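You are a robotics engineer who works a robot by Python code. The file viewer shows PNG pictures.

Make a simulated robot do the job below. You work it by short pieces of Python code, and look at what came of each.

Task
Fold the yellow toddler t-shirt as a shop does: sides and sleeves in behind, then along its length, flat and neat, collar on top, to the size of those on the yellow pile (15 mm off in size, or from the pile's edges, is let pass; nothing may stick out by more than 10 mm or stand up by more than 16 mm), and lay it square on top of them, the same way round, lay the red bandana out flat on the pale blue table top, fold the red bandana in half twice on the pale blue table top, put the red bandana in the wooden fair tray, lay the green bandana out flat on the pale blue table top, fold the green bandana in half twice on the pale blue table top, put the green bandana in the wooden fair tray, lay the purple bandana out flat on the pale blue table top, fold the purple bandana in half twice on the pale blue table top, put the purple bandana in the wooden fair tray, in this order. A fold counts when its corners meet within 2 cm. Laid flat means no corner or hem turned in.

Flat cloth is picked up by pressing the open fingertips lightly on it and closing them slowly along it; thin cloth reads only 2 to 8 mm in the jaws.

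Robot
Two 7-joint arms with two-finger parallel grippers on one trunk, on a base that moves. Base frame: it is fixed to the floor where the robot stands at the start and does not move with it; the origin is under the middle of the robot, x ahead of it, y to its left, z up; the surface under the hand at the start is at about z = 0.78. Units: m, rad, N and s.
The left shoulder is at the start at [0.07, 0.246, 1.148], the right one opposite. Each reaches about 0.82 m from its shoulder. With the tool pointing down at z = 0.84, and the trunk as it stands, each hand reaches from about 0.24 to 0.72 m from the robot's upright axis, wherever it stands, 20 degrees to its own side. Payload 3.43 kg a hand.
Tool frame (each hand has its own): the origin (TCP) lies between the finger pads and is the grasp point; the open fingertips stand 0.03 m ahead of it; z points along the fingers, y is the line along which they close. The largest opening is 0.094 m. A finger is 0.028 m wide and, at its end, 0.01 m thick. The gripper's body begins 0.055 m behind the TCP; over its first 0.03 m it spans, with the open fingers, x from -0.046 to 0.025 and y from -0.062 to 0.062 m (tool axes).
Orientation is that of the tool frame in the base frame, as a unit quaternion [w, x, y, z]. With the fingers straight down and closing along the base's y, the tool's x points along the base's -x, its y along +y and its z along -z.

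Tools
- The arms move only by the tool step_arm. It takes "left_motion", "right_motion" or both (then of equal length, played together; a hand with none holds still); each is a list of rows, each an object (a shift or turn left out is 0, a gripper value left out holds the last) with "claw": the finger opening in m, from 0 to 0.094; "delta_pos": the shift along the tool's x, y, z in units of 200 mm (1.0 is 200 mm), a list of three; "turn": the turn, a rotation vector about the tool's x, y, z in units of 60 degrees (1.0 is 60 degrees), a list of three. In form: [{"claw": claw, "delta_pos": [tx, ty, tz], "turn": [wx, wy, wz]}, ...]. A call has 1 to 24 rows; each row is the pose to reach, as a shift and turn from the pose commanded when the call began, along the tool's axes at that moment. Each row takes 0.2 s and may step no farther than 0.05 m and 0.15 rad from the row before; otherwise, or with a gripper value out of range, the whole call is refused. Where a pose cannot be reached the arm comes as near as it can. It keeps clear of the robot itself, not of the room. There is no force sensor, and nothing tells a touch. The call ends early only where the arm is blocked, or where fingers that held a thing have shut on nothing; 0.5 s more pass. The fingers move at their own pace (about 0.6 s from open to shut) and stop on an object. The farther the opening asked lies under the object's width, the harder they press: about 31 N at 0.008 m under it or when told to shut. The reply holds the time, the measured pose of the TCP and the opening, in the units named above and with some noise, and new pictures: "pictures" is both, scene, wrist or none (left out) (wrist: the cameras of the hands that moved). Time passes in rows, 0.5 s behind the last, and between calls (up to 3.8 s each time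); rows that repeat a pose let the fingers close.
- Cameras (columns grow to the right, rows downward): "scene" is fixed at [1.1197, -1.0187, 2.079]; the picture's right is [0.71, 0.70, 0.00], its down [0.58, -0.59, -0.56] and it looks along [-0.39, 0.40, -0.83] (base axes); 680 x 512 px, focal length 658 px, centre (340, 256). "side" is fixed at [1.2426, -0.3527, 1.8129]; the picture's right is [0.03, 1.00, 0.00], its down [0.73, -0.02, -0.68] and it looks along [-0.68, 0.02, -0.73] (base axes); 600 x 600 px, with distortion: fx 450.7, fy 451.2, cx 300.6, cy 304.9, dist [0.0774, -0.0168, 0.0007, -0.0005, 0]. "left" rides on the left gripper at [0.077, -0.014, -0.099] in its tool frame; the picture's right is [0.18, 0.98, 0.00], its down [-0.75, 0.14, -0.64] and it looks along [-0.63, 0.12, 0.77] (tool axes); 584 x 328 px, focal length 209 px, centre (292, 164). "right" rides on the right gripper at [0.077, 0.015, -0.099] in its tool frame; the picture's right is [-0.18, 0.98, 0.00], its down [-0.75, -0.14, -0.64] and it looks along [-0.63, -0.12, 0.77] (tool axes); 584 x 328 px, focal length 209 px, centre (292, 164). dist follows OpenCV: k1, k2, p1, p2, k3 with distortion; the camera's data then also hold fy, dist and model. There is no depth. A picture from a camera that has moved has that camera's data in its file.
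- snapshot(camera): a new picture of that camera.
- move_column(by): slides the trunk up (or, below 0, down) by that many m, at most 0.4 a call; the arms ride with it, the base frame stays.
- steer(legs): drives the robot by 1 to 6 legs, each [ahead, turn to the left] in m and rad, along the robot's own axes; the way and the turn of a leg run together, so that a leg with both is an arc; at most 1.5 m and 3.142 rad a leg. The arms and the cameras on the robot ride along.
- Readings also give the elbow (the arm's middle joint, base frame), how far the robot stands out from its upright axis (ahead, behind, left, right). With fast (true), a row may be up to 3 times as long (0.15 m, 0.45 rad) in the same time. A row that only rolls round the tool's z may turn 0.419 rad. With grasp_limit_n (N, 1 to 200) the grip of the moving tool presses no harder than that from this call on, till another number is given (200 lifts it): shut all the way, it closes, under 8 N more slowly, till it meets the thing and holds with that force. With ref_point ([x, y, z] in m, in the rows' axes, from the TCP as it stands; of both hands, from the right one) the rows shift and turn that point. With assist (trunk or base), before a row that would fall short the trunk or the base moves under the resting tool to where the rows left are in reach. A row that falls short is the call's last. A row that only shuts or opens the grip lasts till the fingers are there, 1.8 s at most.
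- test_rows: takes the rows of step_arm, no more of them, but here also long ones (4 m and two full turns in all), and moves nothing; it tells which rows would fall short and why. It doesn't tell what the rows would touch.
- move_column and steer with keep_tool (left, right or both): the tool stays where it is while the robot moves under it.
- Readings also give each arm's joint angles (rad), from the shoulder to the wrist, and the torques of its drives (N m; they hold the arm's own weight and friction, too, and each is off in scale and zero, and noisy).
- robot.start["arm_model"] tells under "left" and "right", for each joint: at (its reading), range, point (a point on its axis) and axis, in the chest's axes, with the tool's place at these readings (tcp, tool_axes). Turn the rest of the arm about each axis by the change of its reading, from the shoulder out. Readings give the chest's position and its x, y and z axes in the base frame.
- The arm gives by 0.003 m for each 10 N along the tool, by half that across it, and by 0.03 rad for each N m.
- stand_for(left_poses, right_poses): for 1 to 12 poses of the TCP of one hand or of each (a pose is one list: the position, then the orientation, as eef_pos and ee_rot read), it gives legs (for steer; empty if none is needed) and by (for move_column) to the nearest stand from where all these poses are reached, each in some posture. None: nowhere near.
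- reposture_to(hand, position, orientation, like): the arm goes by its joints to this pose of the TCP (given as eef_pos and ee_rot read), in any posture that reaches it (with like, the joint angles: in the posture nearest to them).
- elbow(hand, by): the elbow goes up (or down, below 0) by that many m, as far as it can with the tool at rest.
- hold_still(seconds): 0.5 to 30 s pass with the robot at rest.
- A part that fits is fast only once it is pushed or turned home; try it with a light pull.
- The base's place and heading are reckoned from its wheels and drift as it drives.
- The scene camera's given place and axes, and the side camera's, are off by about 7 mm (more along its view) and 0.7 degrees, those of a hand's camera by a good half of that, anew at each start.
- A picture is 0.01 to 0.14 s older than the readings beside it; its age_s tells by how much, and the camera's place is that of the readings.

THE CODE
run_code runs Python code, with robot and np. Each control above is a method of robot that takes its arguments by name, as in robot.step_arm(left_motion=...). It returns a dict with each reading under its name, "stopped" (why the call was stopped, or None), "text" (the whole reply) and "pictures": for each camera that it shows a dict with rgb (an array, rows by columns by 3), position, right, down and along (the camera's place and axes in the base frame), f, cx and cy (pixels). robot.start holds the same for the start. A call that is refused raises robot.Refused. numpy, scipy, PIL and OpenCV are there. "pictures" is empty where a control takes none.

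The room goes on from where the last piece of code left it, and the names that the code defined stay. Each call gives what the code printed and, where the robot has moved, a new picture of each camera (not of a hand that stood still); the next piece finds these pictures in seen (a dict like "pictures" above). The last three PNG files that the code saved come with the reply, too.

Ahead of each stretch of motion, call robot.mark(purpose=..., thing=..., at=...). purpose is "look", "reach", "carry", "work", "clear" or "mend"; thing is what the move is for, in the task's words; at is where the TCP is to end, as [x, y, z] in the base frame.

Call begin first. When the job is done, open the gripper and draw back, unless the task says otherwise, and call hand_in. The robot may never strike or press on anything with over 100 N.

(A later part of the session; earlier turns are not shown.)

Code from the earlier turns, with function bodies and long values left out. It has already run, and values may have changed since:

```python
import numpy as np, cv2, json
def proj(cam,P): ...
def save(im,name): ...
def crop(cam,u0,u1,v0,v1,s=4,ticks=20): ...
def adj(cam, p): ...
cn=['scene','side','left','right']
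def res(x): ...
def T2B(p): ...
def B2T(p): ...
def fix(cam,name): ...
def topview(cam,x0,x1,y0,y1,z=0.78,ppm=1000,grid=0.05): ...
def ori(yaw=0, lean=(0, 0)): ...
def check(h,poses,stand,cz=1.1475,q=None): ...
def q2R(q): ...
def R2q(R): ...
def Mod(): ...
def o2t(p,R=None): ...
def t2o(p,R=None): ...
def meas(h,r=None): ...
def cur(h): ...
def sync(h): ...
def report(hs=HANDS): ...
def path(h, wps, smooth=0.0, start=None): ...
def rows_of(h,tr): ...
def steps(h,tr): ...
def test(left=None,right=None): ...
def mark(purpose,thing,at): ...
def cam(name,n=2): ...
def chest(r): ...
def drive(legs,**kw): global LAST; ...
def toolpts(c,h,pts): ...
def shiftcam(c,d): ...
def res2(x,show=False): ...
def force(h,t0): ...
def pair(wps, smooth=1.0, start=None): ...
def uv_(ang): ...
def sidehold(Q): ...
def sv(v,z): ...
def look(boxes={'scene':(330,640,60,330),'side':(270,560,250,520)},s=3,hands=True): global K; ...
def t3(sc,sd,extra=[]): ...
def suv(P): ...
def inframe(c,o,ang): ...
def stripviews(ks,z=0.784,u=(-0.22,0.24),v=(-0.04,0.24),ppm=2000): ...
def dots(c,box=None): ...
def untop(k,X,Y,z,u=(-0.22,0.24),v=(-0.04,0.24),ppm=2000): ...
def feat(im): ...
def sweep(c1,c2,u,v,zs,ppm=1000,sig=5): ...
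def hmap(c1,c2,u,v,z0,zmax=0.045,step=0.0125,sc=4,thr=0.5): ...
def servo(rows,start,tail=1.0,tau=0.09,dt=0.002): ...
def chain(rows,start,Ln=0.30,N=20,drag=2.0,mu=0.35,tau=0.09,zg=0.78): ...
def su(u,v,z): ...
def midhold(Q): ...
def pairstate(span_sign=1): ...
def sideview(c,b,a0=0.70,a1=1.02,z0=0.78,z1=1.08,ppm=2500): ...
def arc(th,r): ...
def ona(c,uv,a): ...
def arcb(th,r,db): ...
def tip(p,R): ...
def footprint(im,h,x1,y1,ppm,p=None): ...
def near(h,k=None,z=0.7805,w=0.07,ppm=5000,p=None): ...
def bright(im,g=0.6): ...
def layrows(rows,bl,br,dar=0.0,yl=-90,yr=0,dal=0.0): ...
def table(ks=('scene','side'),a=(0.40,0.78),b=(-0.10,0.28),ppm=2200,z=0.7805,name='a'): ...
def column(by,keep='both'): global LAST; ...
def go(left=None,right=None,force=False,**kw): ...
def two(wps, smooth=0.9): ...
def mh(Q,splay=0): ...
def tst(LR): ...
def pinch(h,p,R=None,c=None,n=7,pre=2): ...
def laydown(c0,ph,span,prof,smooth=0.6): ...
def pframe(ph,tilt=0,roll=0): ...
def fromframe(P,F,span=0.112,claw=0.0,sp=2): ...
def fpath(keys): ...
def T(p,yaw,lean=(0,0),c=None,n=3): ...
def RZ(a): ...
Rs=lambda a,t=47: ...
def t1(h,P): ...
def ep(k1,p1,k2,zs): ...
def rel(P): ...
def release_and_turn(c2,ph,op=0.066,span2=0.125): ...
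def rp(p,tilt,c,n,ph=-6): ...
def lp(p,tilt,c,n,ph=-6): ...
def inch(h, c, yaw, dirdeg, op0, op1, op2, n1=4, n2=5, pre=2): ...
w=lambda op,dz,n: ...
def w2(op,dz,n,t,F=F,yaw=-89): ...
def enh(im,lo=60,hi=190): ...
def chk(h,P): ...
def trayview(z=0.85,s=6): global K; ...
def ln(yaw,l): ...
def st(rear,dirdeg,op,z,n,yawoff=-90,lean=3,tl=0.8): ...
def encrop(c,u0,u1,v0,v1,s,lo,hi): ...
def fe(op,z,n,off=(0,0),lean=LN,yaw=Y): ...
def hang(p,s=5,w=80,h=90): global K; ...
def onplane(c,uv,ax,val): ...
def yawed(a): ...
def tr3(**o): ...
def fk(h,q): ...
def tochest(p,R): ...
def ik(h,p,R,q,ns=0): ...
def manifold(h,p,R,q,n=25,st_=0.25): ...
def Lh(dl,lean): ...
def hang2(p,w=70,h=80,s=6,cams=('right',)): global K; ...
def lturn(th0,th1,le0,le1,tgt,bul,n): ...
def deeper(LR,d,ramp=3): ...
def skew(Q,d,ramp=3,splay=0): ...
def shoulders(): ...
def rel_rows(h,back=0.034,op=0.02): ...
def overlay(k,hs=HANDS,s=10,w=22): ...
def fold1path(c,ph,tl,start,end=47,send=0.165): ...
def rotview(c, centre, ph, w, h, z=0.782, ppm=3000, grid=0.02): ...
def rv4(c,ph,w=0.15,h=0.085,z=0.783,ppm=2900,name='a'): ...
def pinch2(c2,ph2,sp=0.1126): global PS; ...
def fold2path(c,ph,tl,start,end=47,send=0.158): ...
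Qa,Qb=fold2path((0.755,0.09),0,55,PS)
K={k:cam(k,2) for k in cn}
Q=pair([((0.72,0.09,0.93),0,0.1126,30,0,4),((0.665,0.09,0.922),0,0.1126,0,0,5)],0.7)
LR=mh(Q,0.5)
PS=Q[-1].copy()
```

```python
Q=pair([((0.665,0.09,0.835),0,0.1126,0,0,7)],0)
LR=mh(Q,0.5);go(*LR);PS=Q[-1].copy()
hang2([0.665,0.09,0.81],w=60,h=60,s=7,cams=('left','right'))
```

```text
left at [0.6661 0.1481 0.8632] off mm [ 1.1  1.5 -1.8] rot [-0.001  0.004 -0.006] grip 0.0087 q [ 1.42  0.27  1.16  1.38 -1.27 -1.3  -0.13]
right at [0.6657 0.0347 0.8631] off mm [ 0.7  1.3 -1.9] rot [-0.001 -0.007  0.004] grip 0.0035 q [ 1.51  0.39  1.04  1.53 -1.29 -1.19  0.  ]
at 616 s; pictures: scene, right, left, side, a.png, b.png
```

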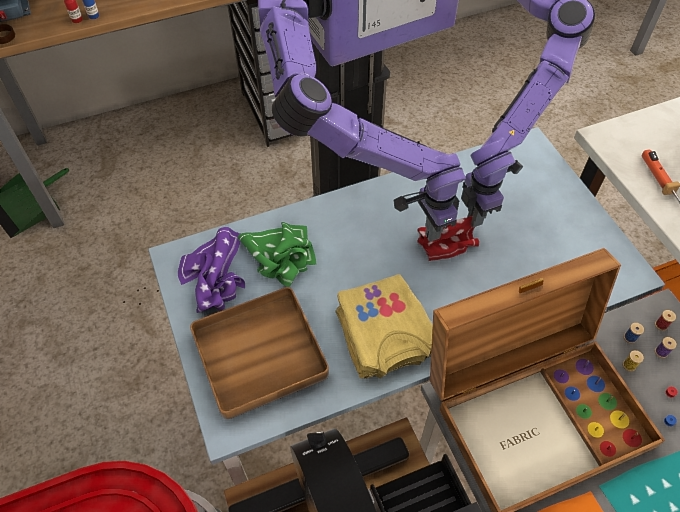

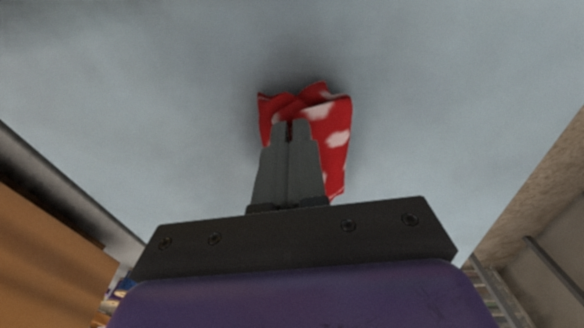

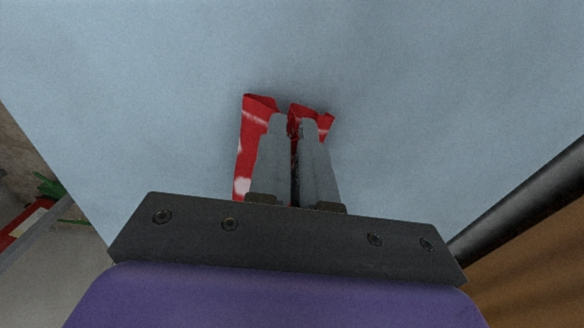

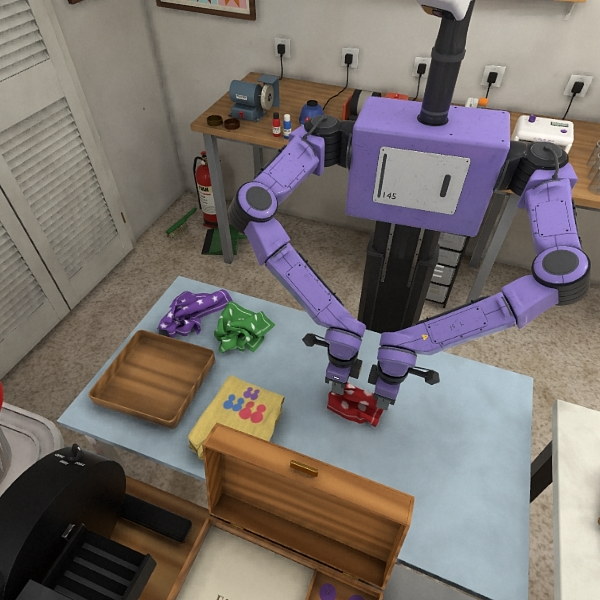

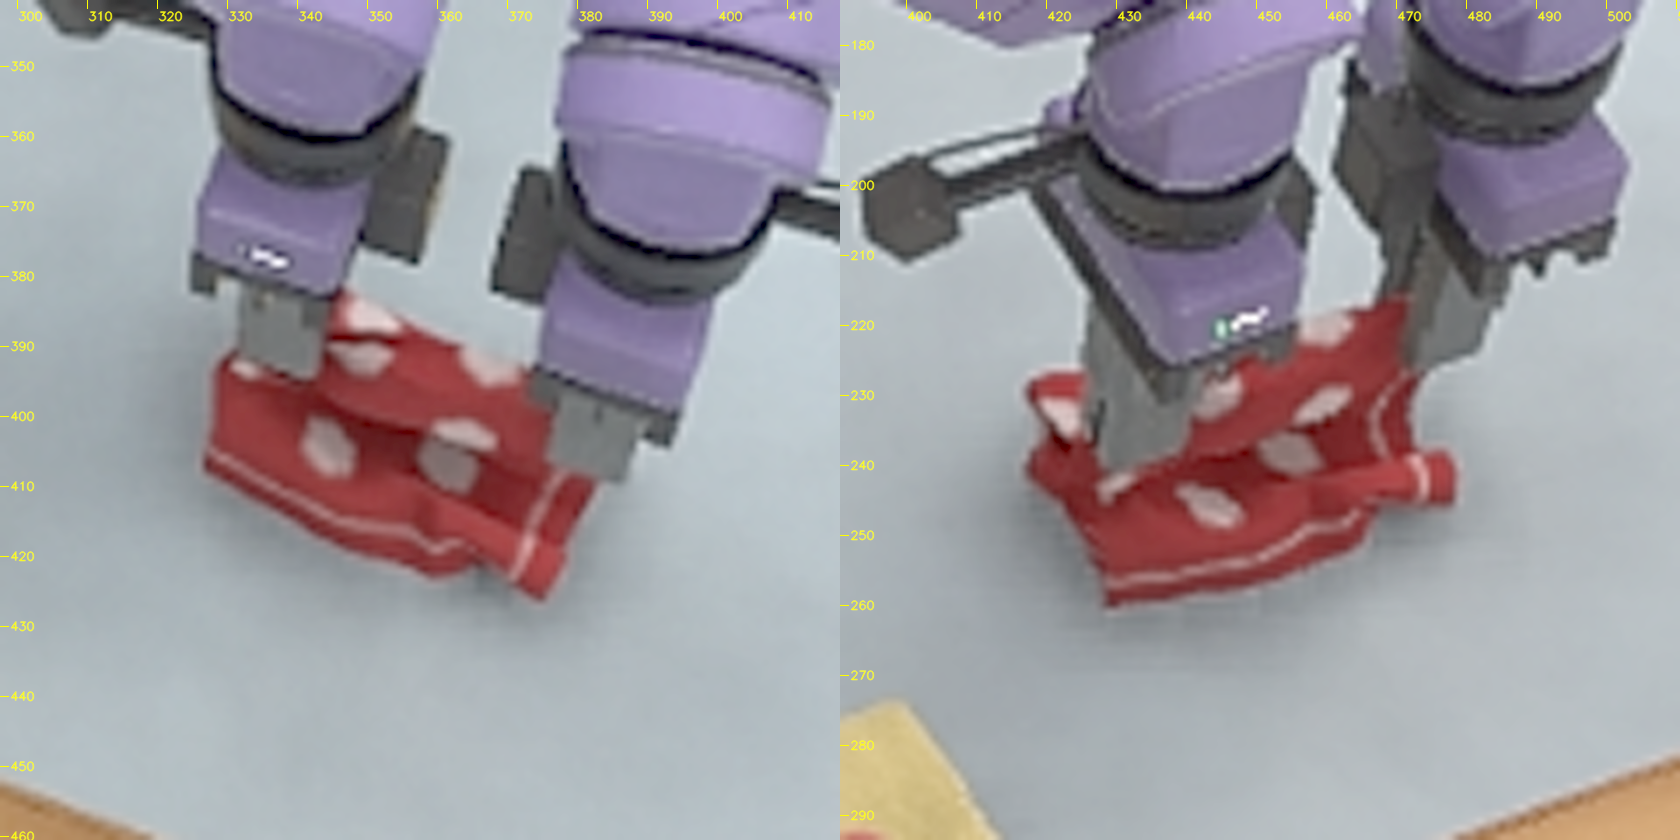

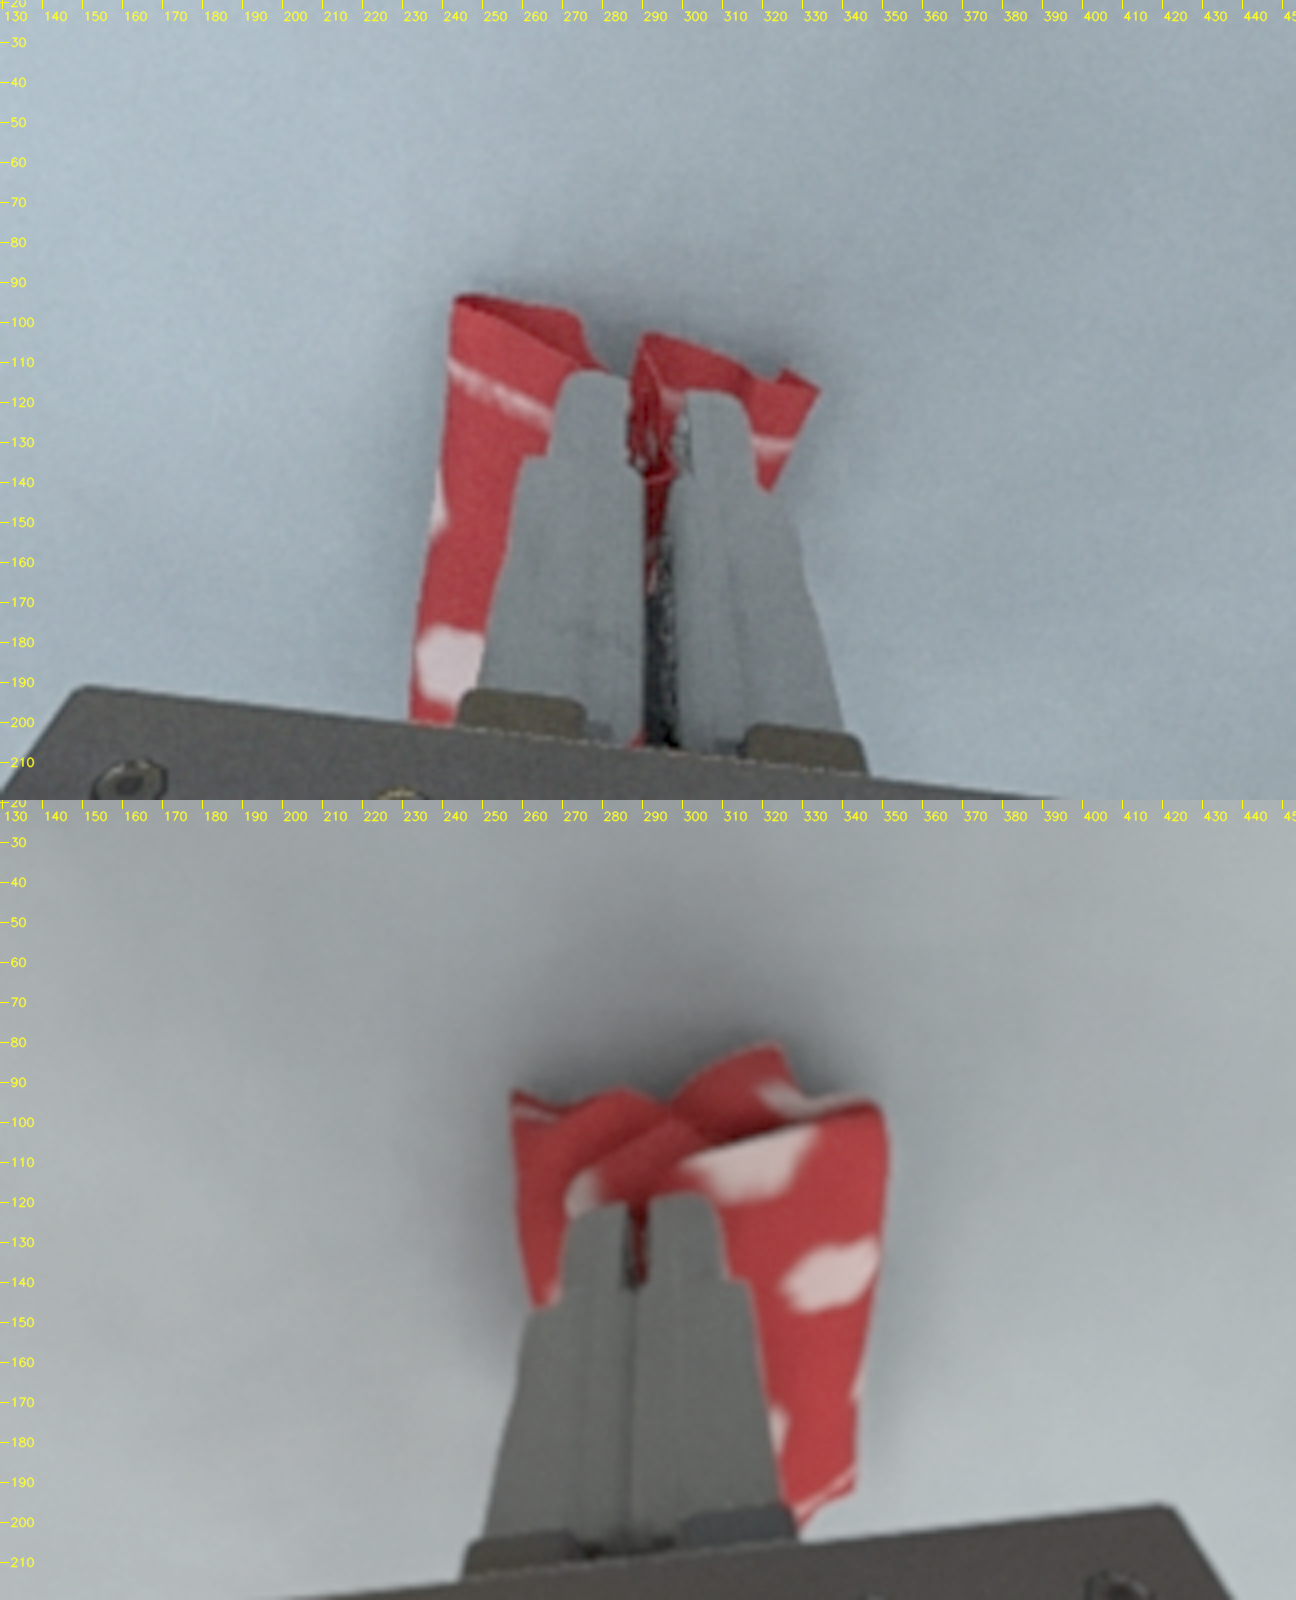

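```python
Q=pair([((0.65,0.087,0.86),4,0.1126,12,0,2),((0.605,0.078,0.85),10,0.1126,30,0,3),((0.555,0.062,0.815),14,0.1126,43,0,3),((0.535,0.057,0.798),14,0.1126,46,0,2)],0.6)
LR=mh(Q,0.5);print(tst(LR)[:300]);mark('mend','red bandana',LR[1][-1][0]);go(*LR);PS=Q[-1].copy()
K={k:cam(k,3) for k in cn}
table(a=(0.48,0.74),b=(-0.06,0.20),ppm=3300,z=0.785)
save(np.hstack([bright(crop(K['left'],260,400,70,190,6,10)),bright(crop(K['right'],180,320,60,180,6,10))]),'b')
```

```text
every row is in reach
left at [0.5008 0.1088 0.8172] off mm [ 0.4  2.2 -1.6] rot [ 0.007  0.003 -0.002] grip 0.0087 q [ 1.22 -0.02  0.8   1.85 -2.08 -2.    1.59]
right at [ 0.5283 -0.0019  0.8168] off mm [ 0.6  1.2 -2. ] rot [-0.008 -0.004  0.004] grip 0.0035 q [ 1.26  0.51  0.7   2.11 -2.8  -1.6   1.1 ]
at 618 s; pictures: scene, right, left, side, a.png, b.png
```

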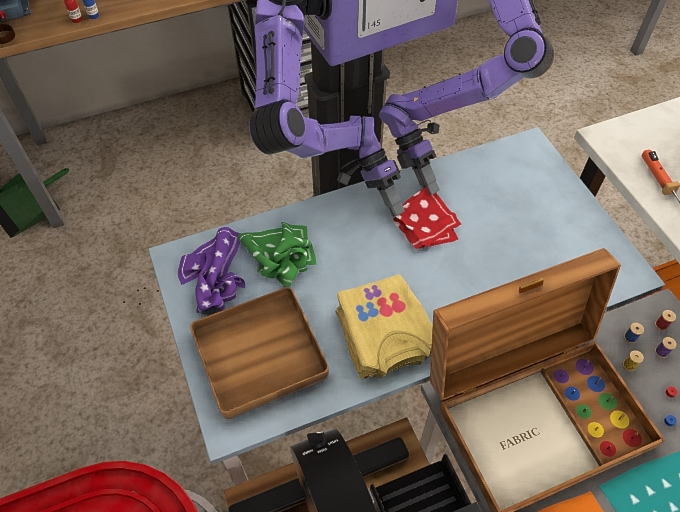

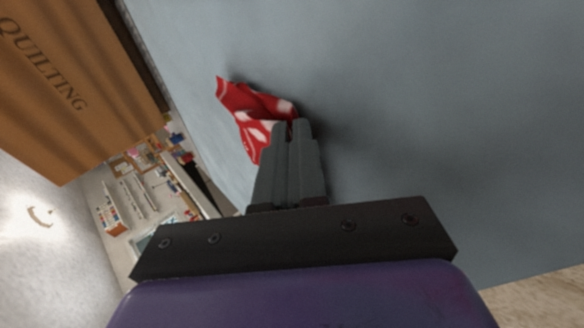

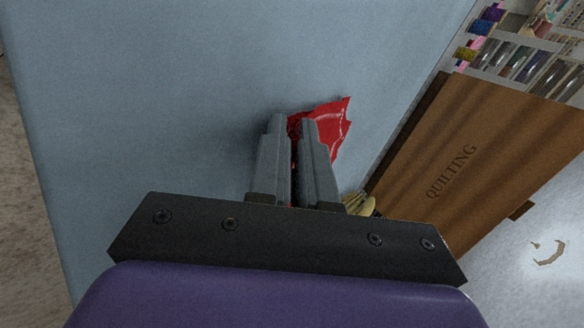

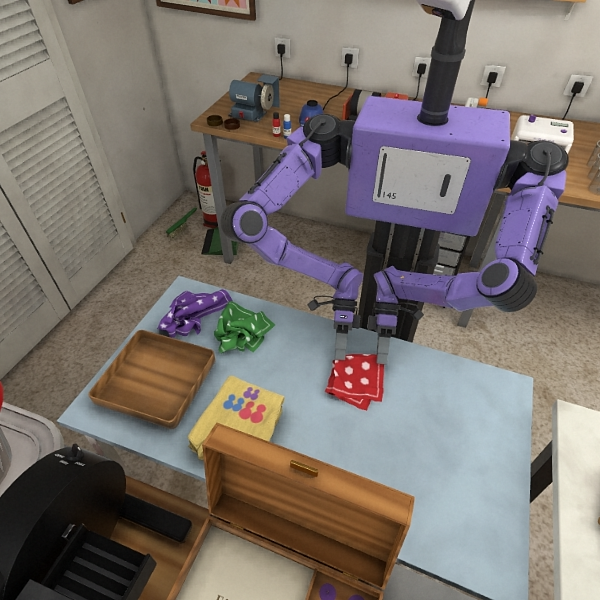

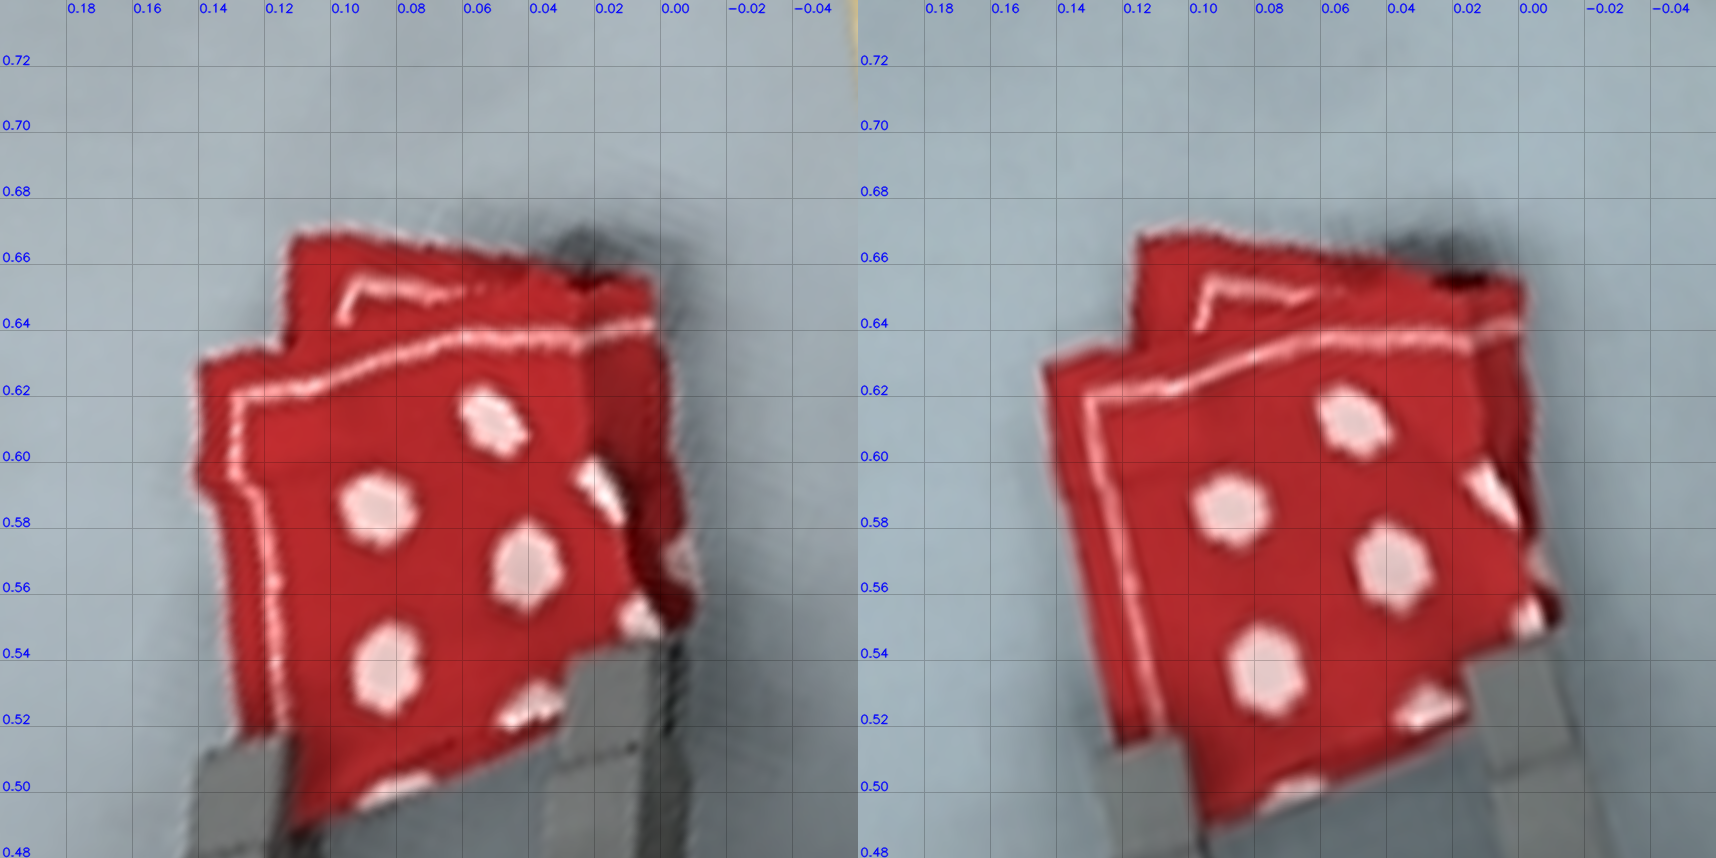

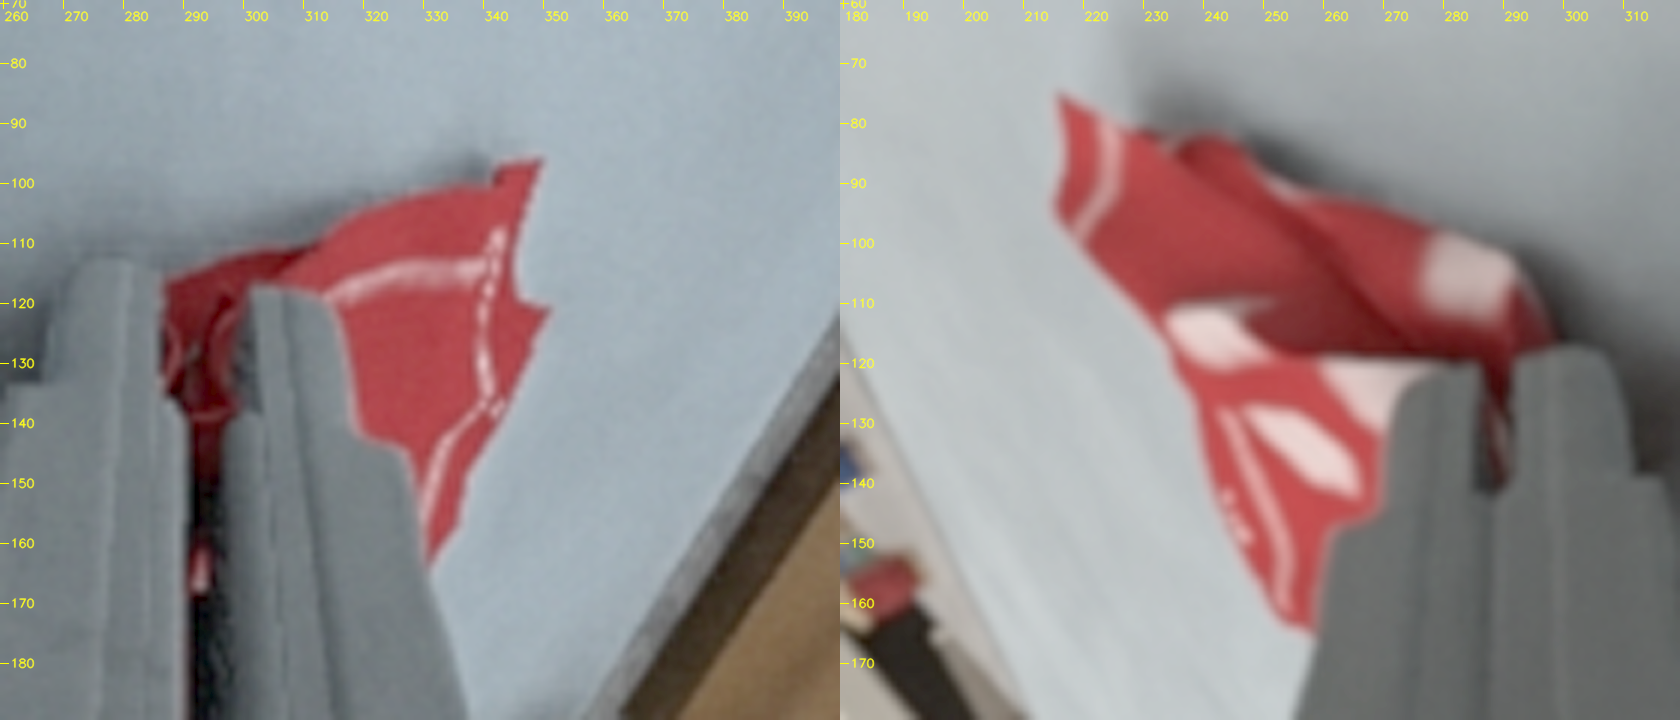

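```python
L1=rel_rows('left',0.04,0.024);R1=rel_rows('right',0.036,0.022)
L2=path('left',[T((0.50,0.115,0.85),-82,(25,5),0.03,4),T((0.59,0.10,0.865),-120,(5,0),0.04,6),T((0.643,0.016,0.828),-178,(0,0),0.042,8)],0.7,start=L1[-1])
R2=path('right',[T((0.52,-0.03,0.85),108,(25,6),0.03,4),T((0.57,-0.11,0.875),135,(5,0),0.04,6),T((0.60,-0.145,0.875),178,(0,0),0.042,8)],0.7,start=R1[-1])
Lp,Rp=L1+L2,R1+R2
print(chk('left',Lp),chk('right',Rp),tst((Lp,Rp))[:300])
mark('mend','red bandana',Lp[-1][0]);go(Lp,Rp)
K={k:cam(k,3) for k in cn}
save(np.hstack([near('left',k,z=0.79,w=0.07,ppm=4200) for k in('scene','side','left')]),'a')
save(bright(crop(K['left'],190,400,40,190,6,10)),'b')
```

```text
[0.017 0.127] [0.017 0.1  ] every row is in reach
left at [0.6429 0.0183 0.8558] off mm [-0.1  2.3 -2.2] rot [ 0.004  0.001 -0.007] grip 0.0412 q [ 1.26 -0.09  1.3   1.1  -1.33 -1.46 -1.51]
right at [ 0.6013 -0.1434  0.9036] off mm [ 1.3  1.6 -1.4] rot [-0.006  0.001 -0.   ] grip 0.0418 q [ 2.18  0.52  0.26  2.05 -1.2  -0.61 -1.84]
at 624 s; pictures: scene, right, left, side, a.png, b.png
```

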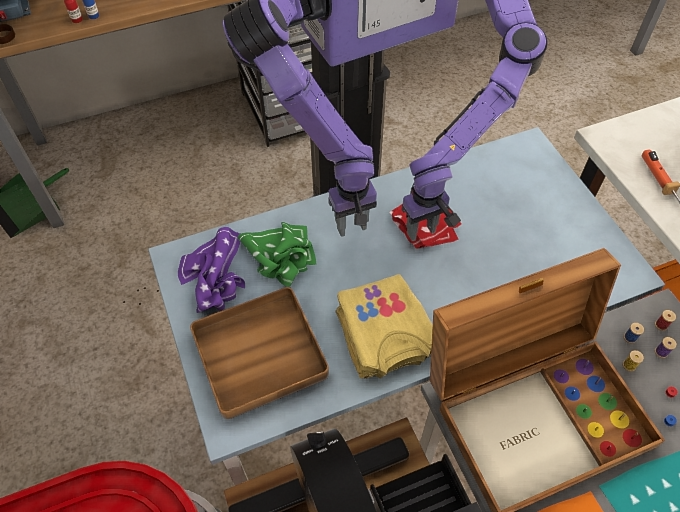

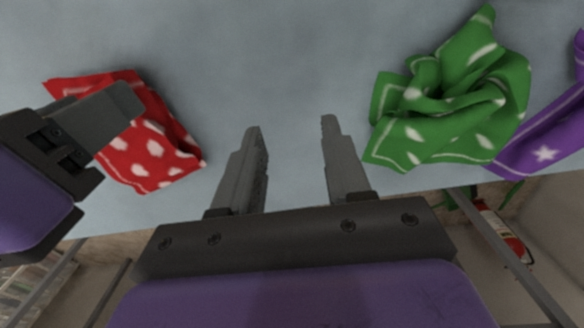

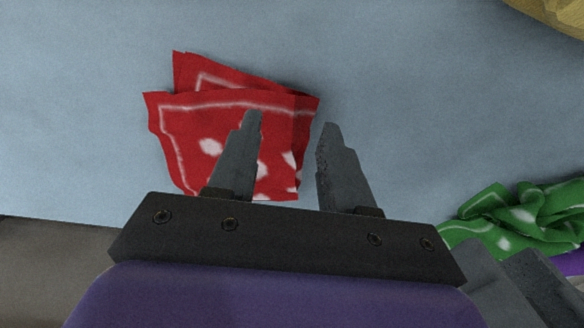

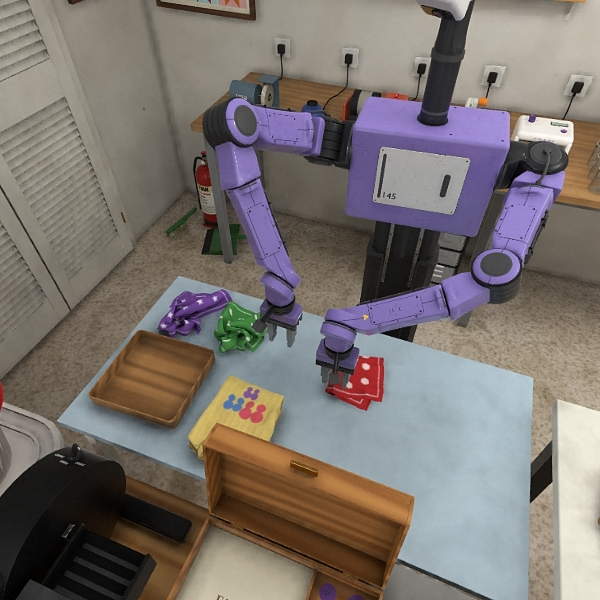

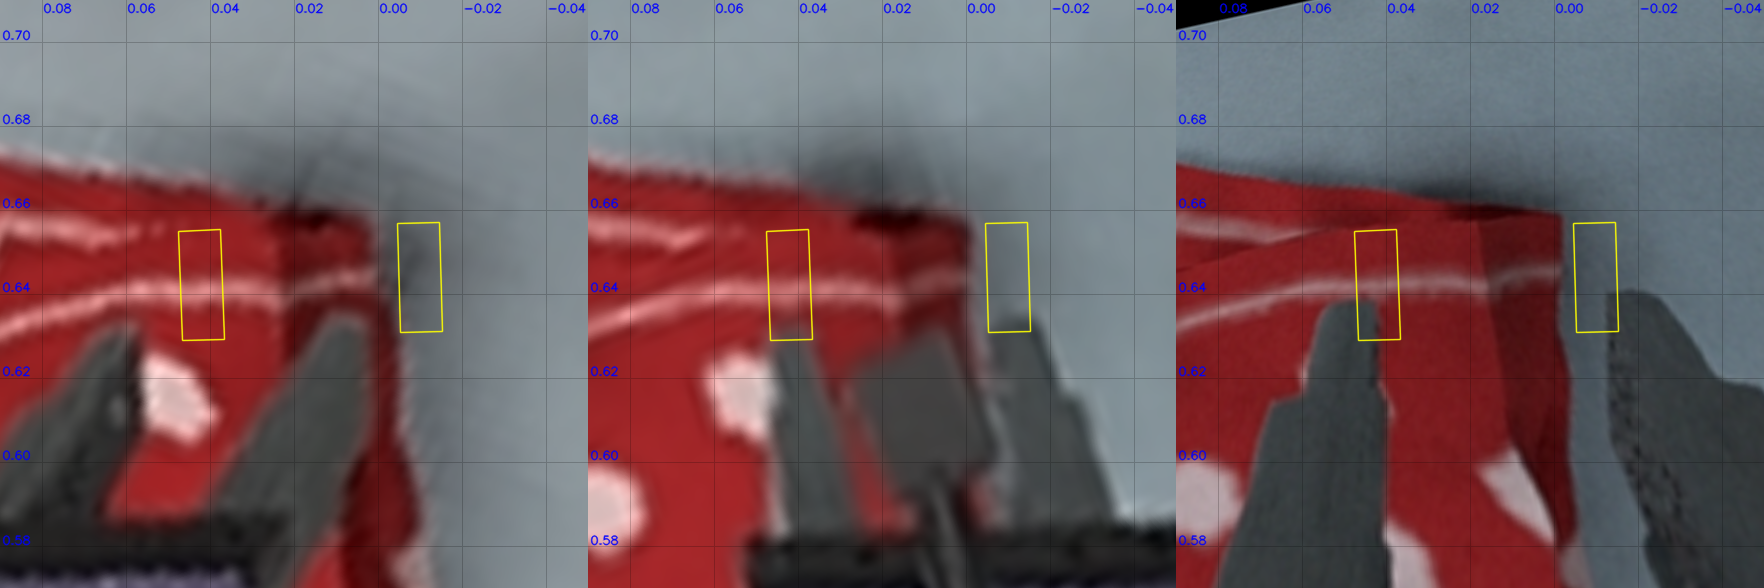

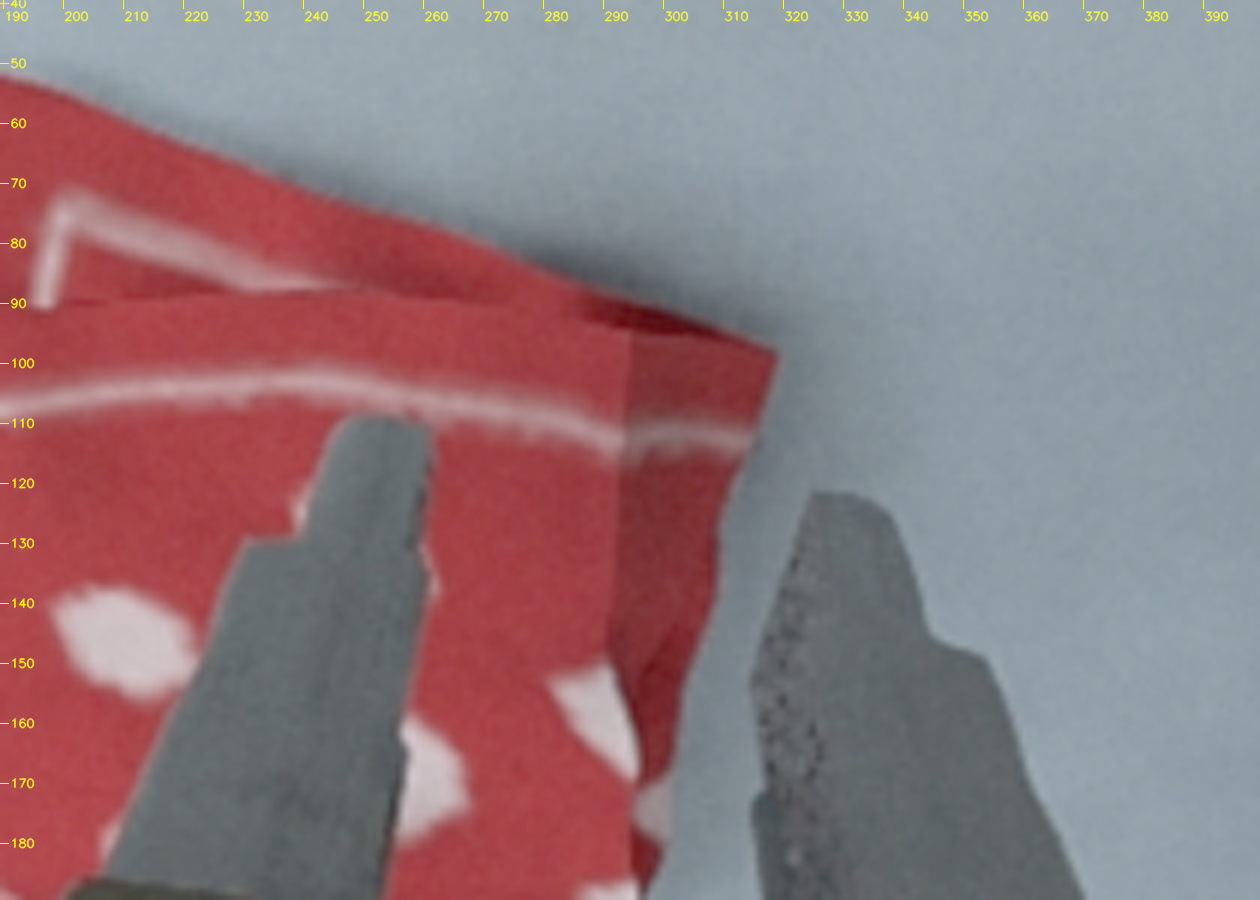

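```python
def fromtop(k,a,b,z): return proj(K[k],[a,b,z])-.5
print(tr3(left=(318.5,98),scene=fromtop('scene',0.659,0.001,0.79),side=fromtop('side',0.659,-0.001,0.79)))
print(tr3(left=(293,113),scene=fromtop('scene',0.639,0.023,0.79),side=fromtop('side',0.639,0.015,0.79)))
print(tr3(left=(200,74),scene=fromtop('scene',0.657,0.089,0.79)))
save(bright(crop(K['right'],20,230,50,210,7,10)),'b')
save(np.hstack([bright(crop(K['side'],315,395,345,420,11,10)),bright(crop(K['scene'],385,465,180,255,11,10))]),'a')
```

```text
[ 6.606e-01 -3.000e-04  7.931e-01] [(0.1, -0.6), (-0.1, -0.1), (0.1, -0.1)] {'right': (126.9, 63.8)}
[ 6.60573364e-01 -3.42221755e-04  7.93053770e-01]
[0.648  0.0173 0.8042] [(0.3, 0.6), (0.1, 0.1), (0.1, 0.1)] {'right': (112.7, 85.2)}
[0.64799584 0.01734343 0.80415788]
[0.6567 0.0906 0.7889] [(1.5, 0.9), (0.5, -0.0)] {'side': (358.3, 402.4), 'right': (54.1, 86.8)}
[0.65674079 0.09056925 0.78893922]
at 624 s; pictures: b.png, a.png
```

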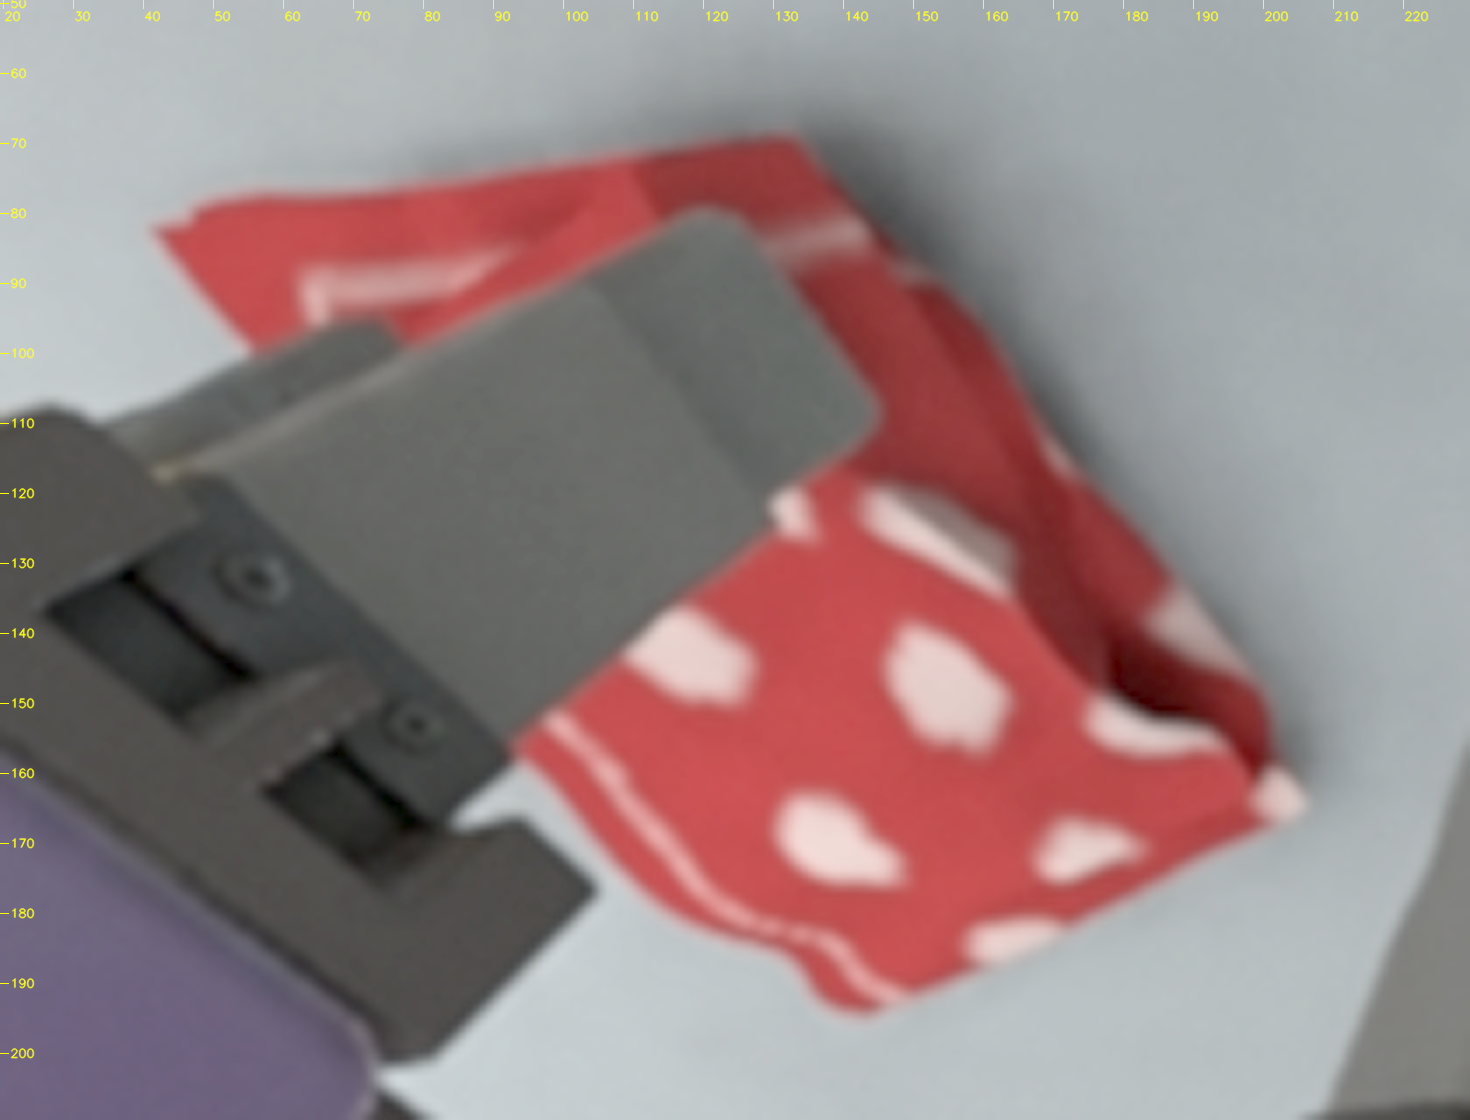

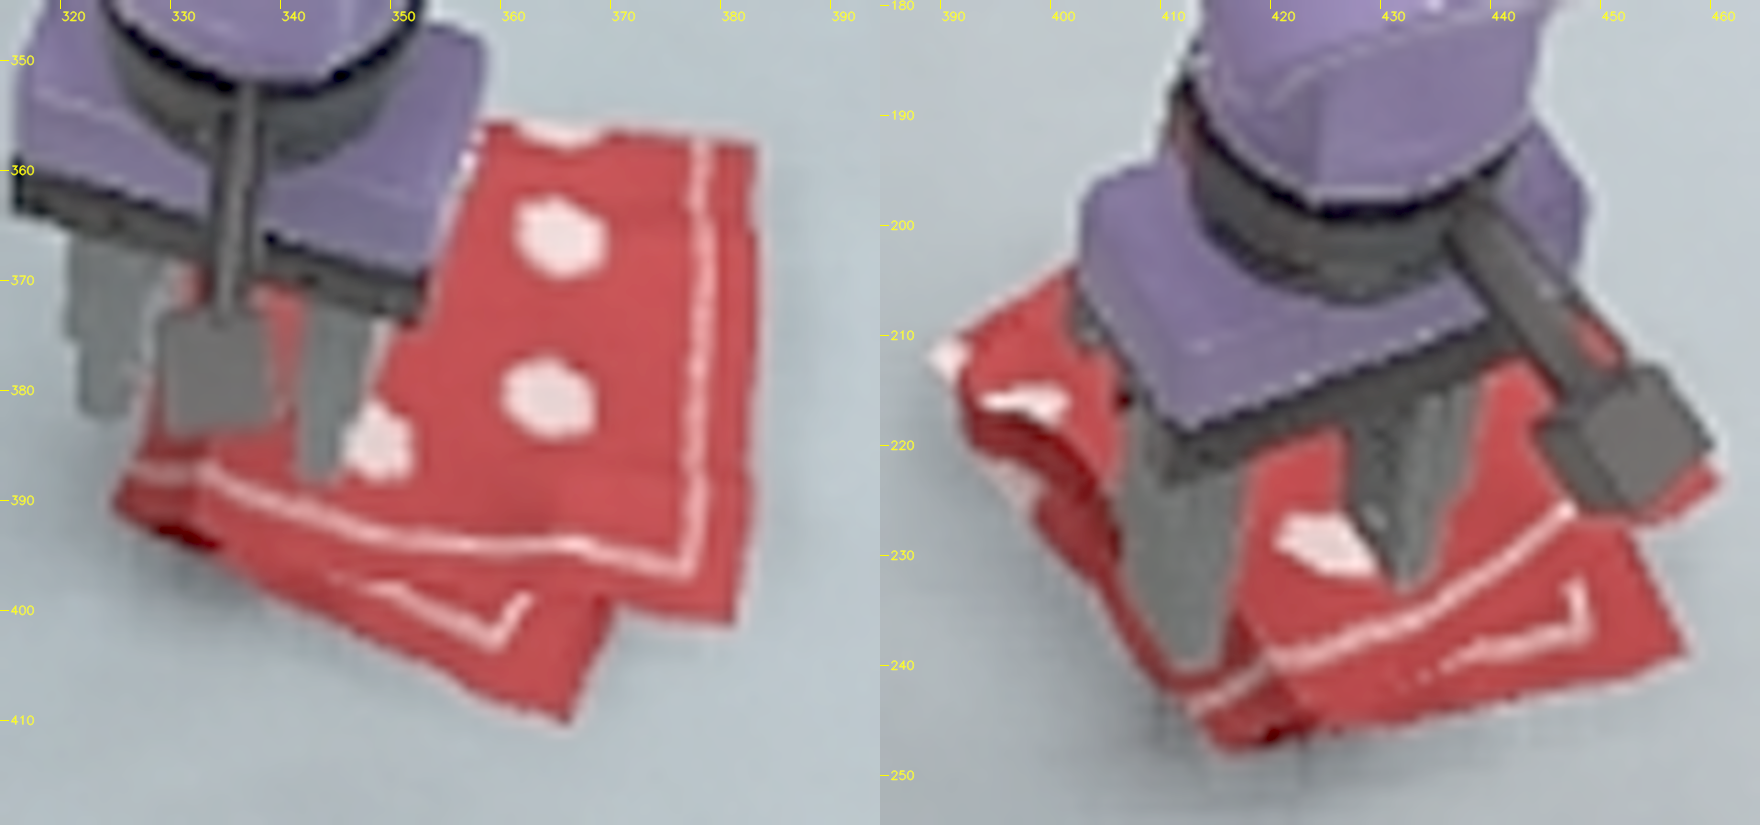

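```python
Lp=path('left',[T((0.648,0.0155,0.803),-177,(0,0),0.042,2),T((0.648,0.0155,0.7895),-177,(0,0),0.042,2),(None,None,0.0,8),T((0.648,0.022,0.825),-175,(0,0),0.0,3)],0)
go(Lp)
K={k:cam(k,2) for k in cn}
save(np.hstack([bright(crop(K['left'],150,370,30,190,4,10)),bright(crop(K['right'],20,240,40,200,4,10))]),'b')
save(np.hstack([bright(crop(K['side'],315,395,345,420,11,10)),bright(crop(K['scene'],385,465,180,255,11,10))]),'a')
```

```text
left at [0.6483 0.0239 0.8532] off mm [ 0.3  1.9 -1.8] rot [ 0.006  0.001 -0.008] grip 0.0032 q [ 1.26 -0.08  1.3   1.09 -1.33 -1.45 -1.48]
at 629 s; pictures: scene, left, side, b.png, a.png
```

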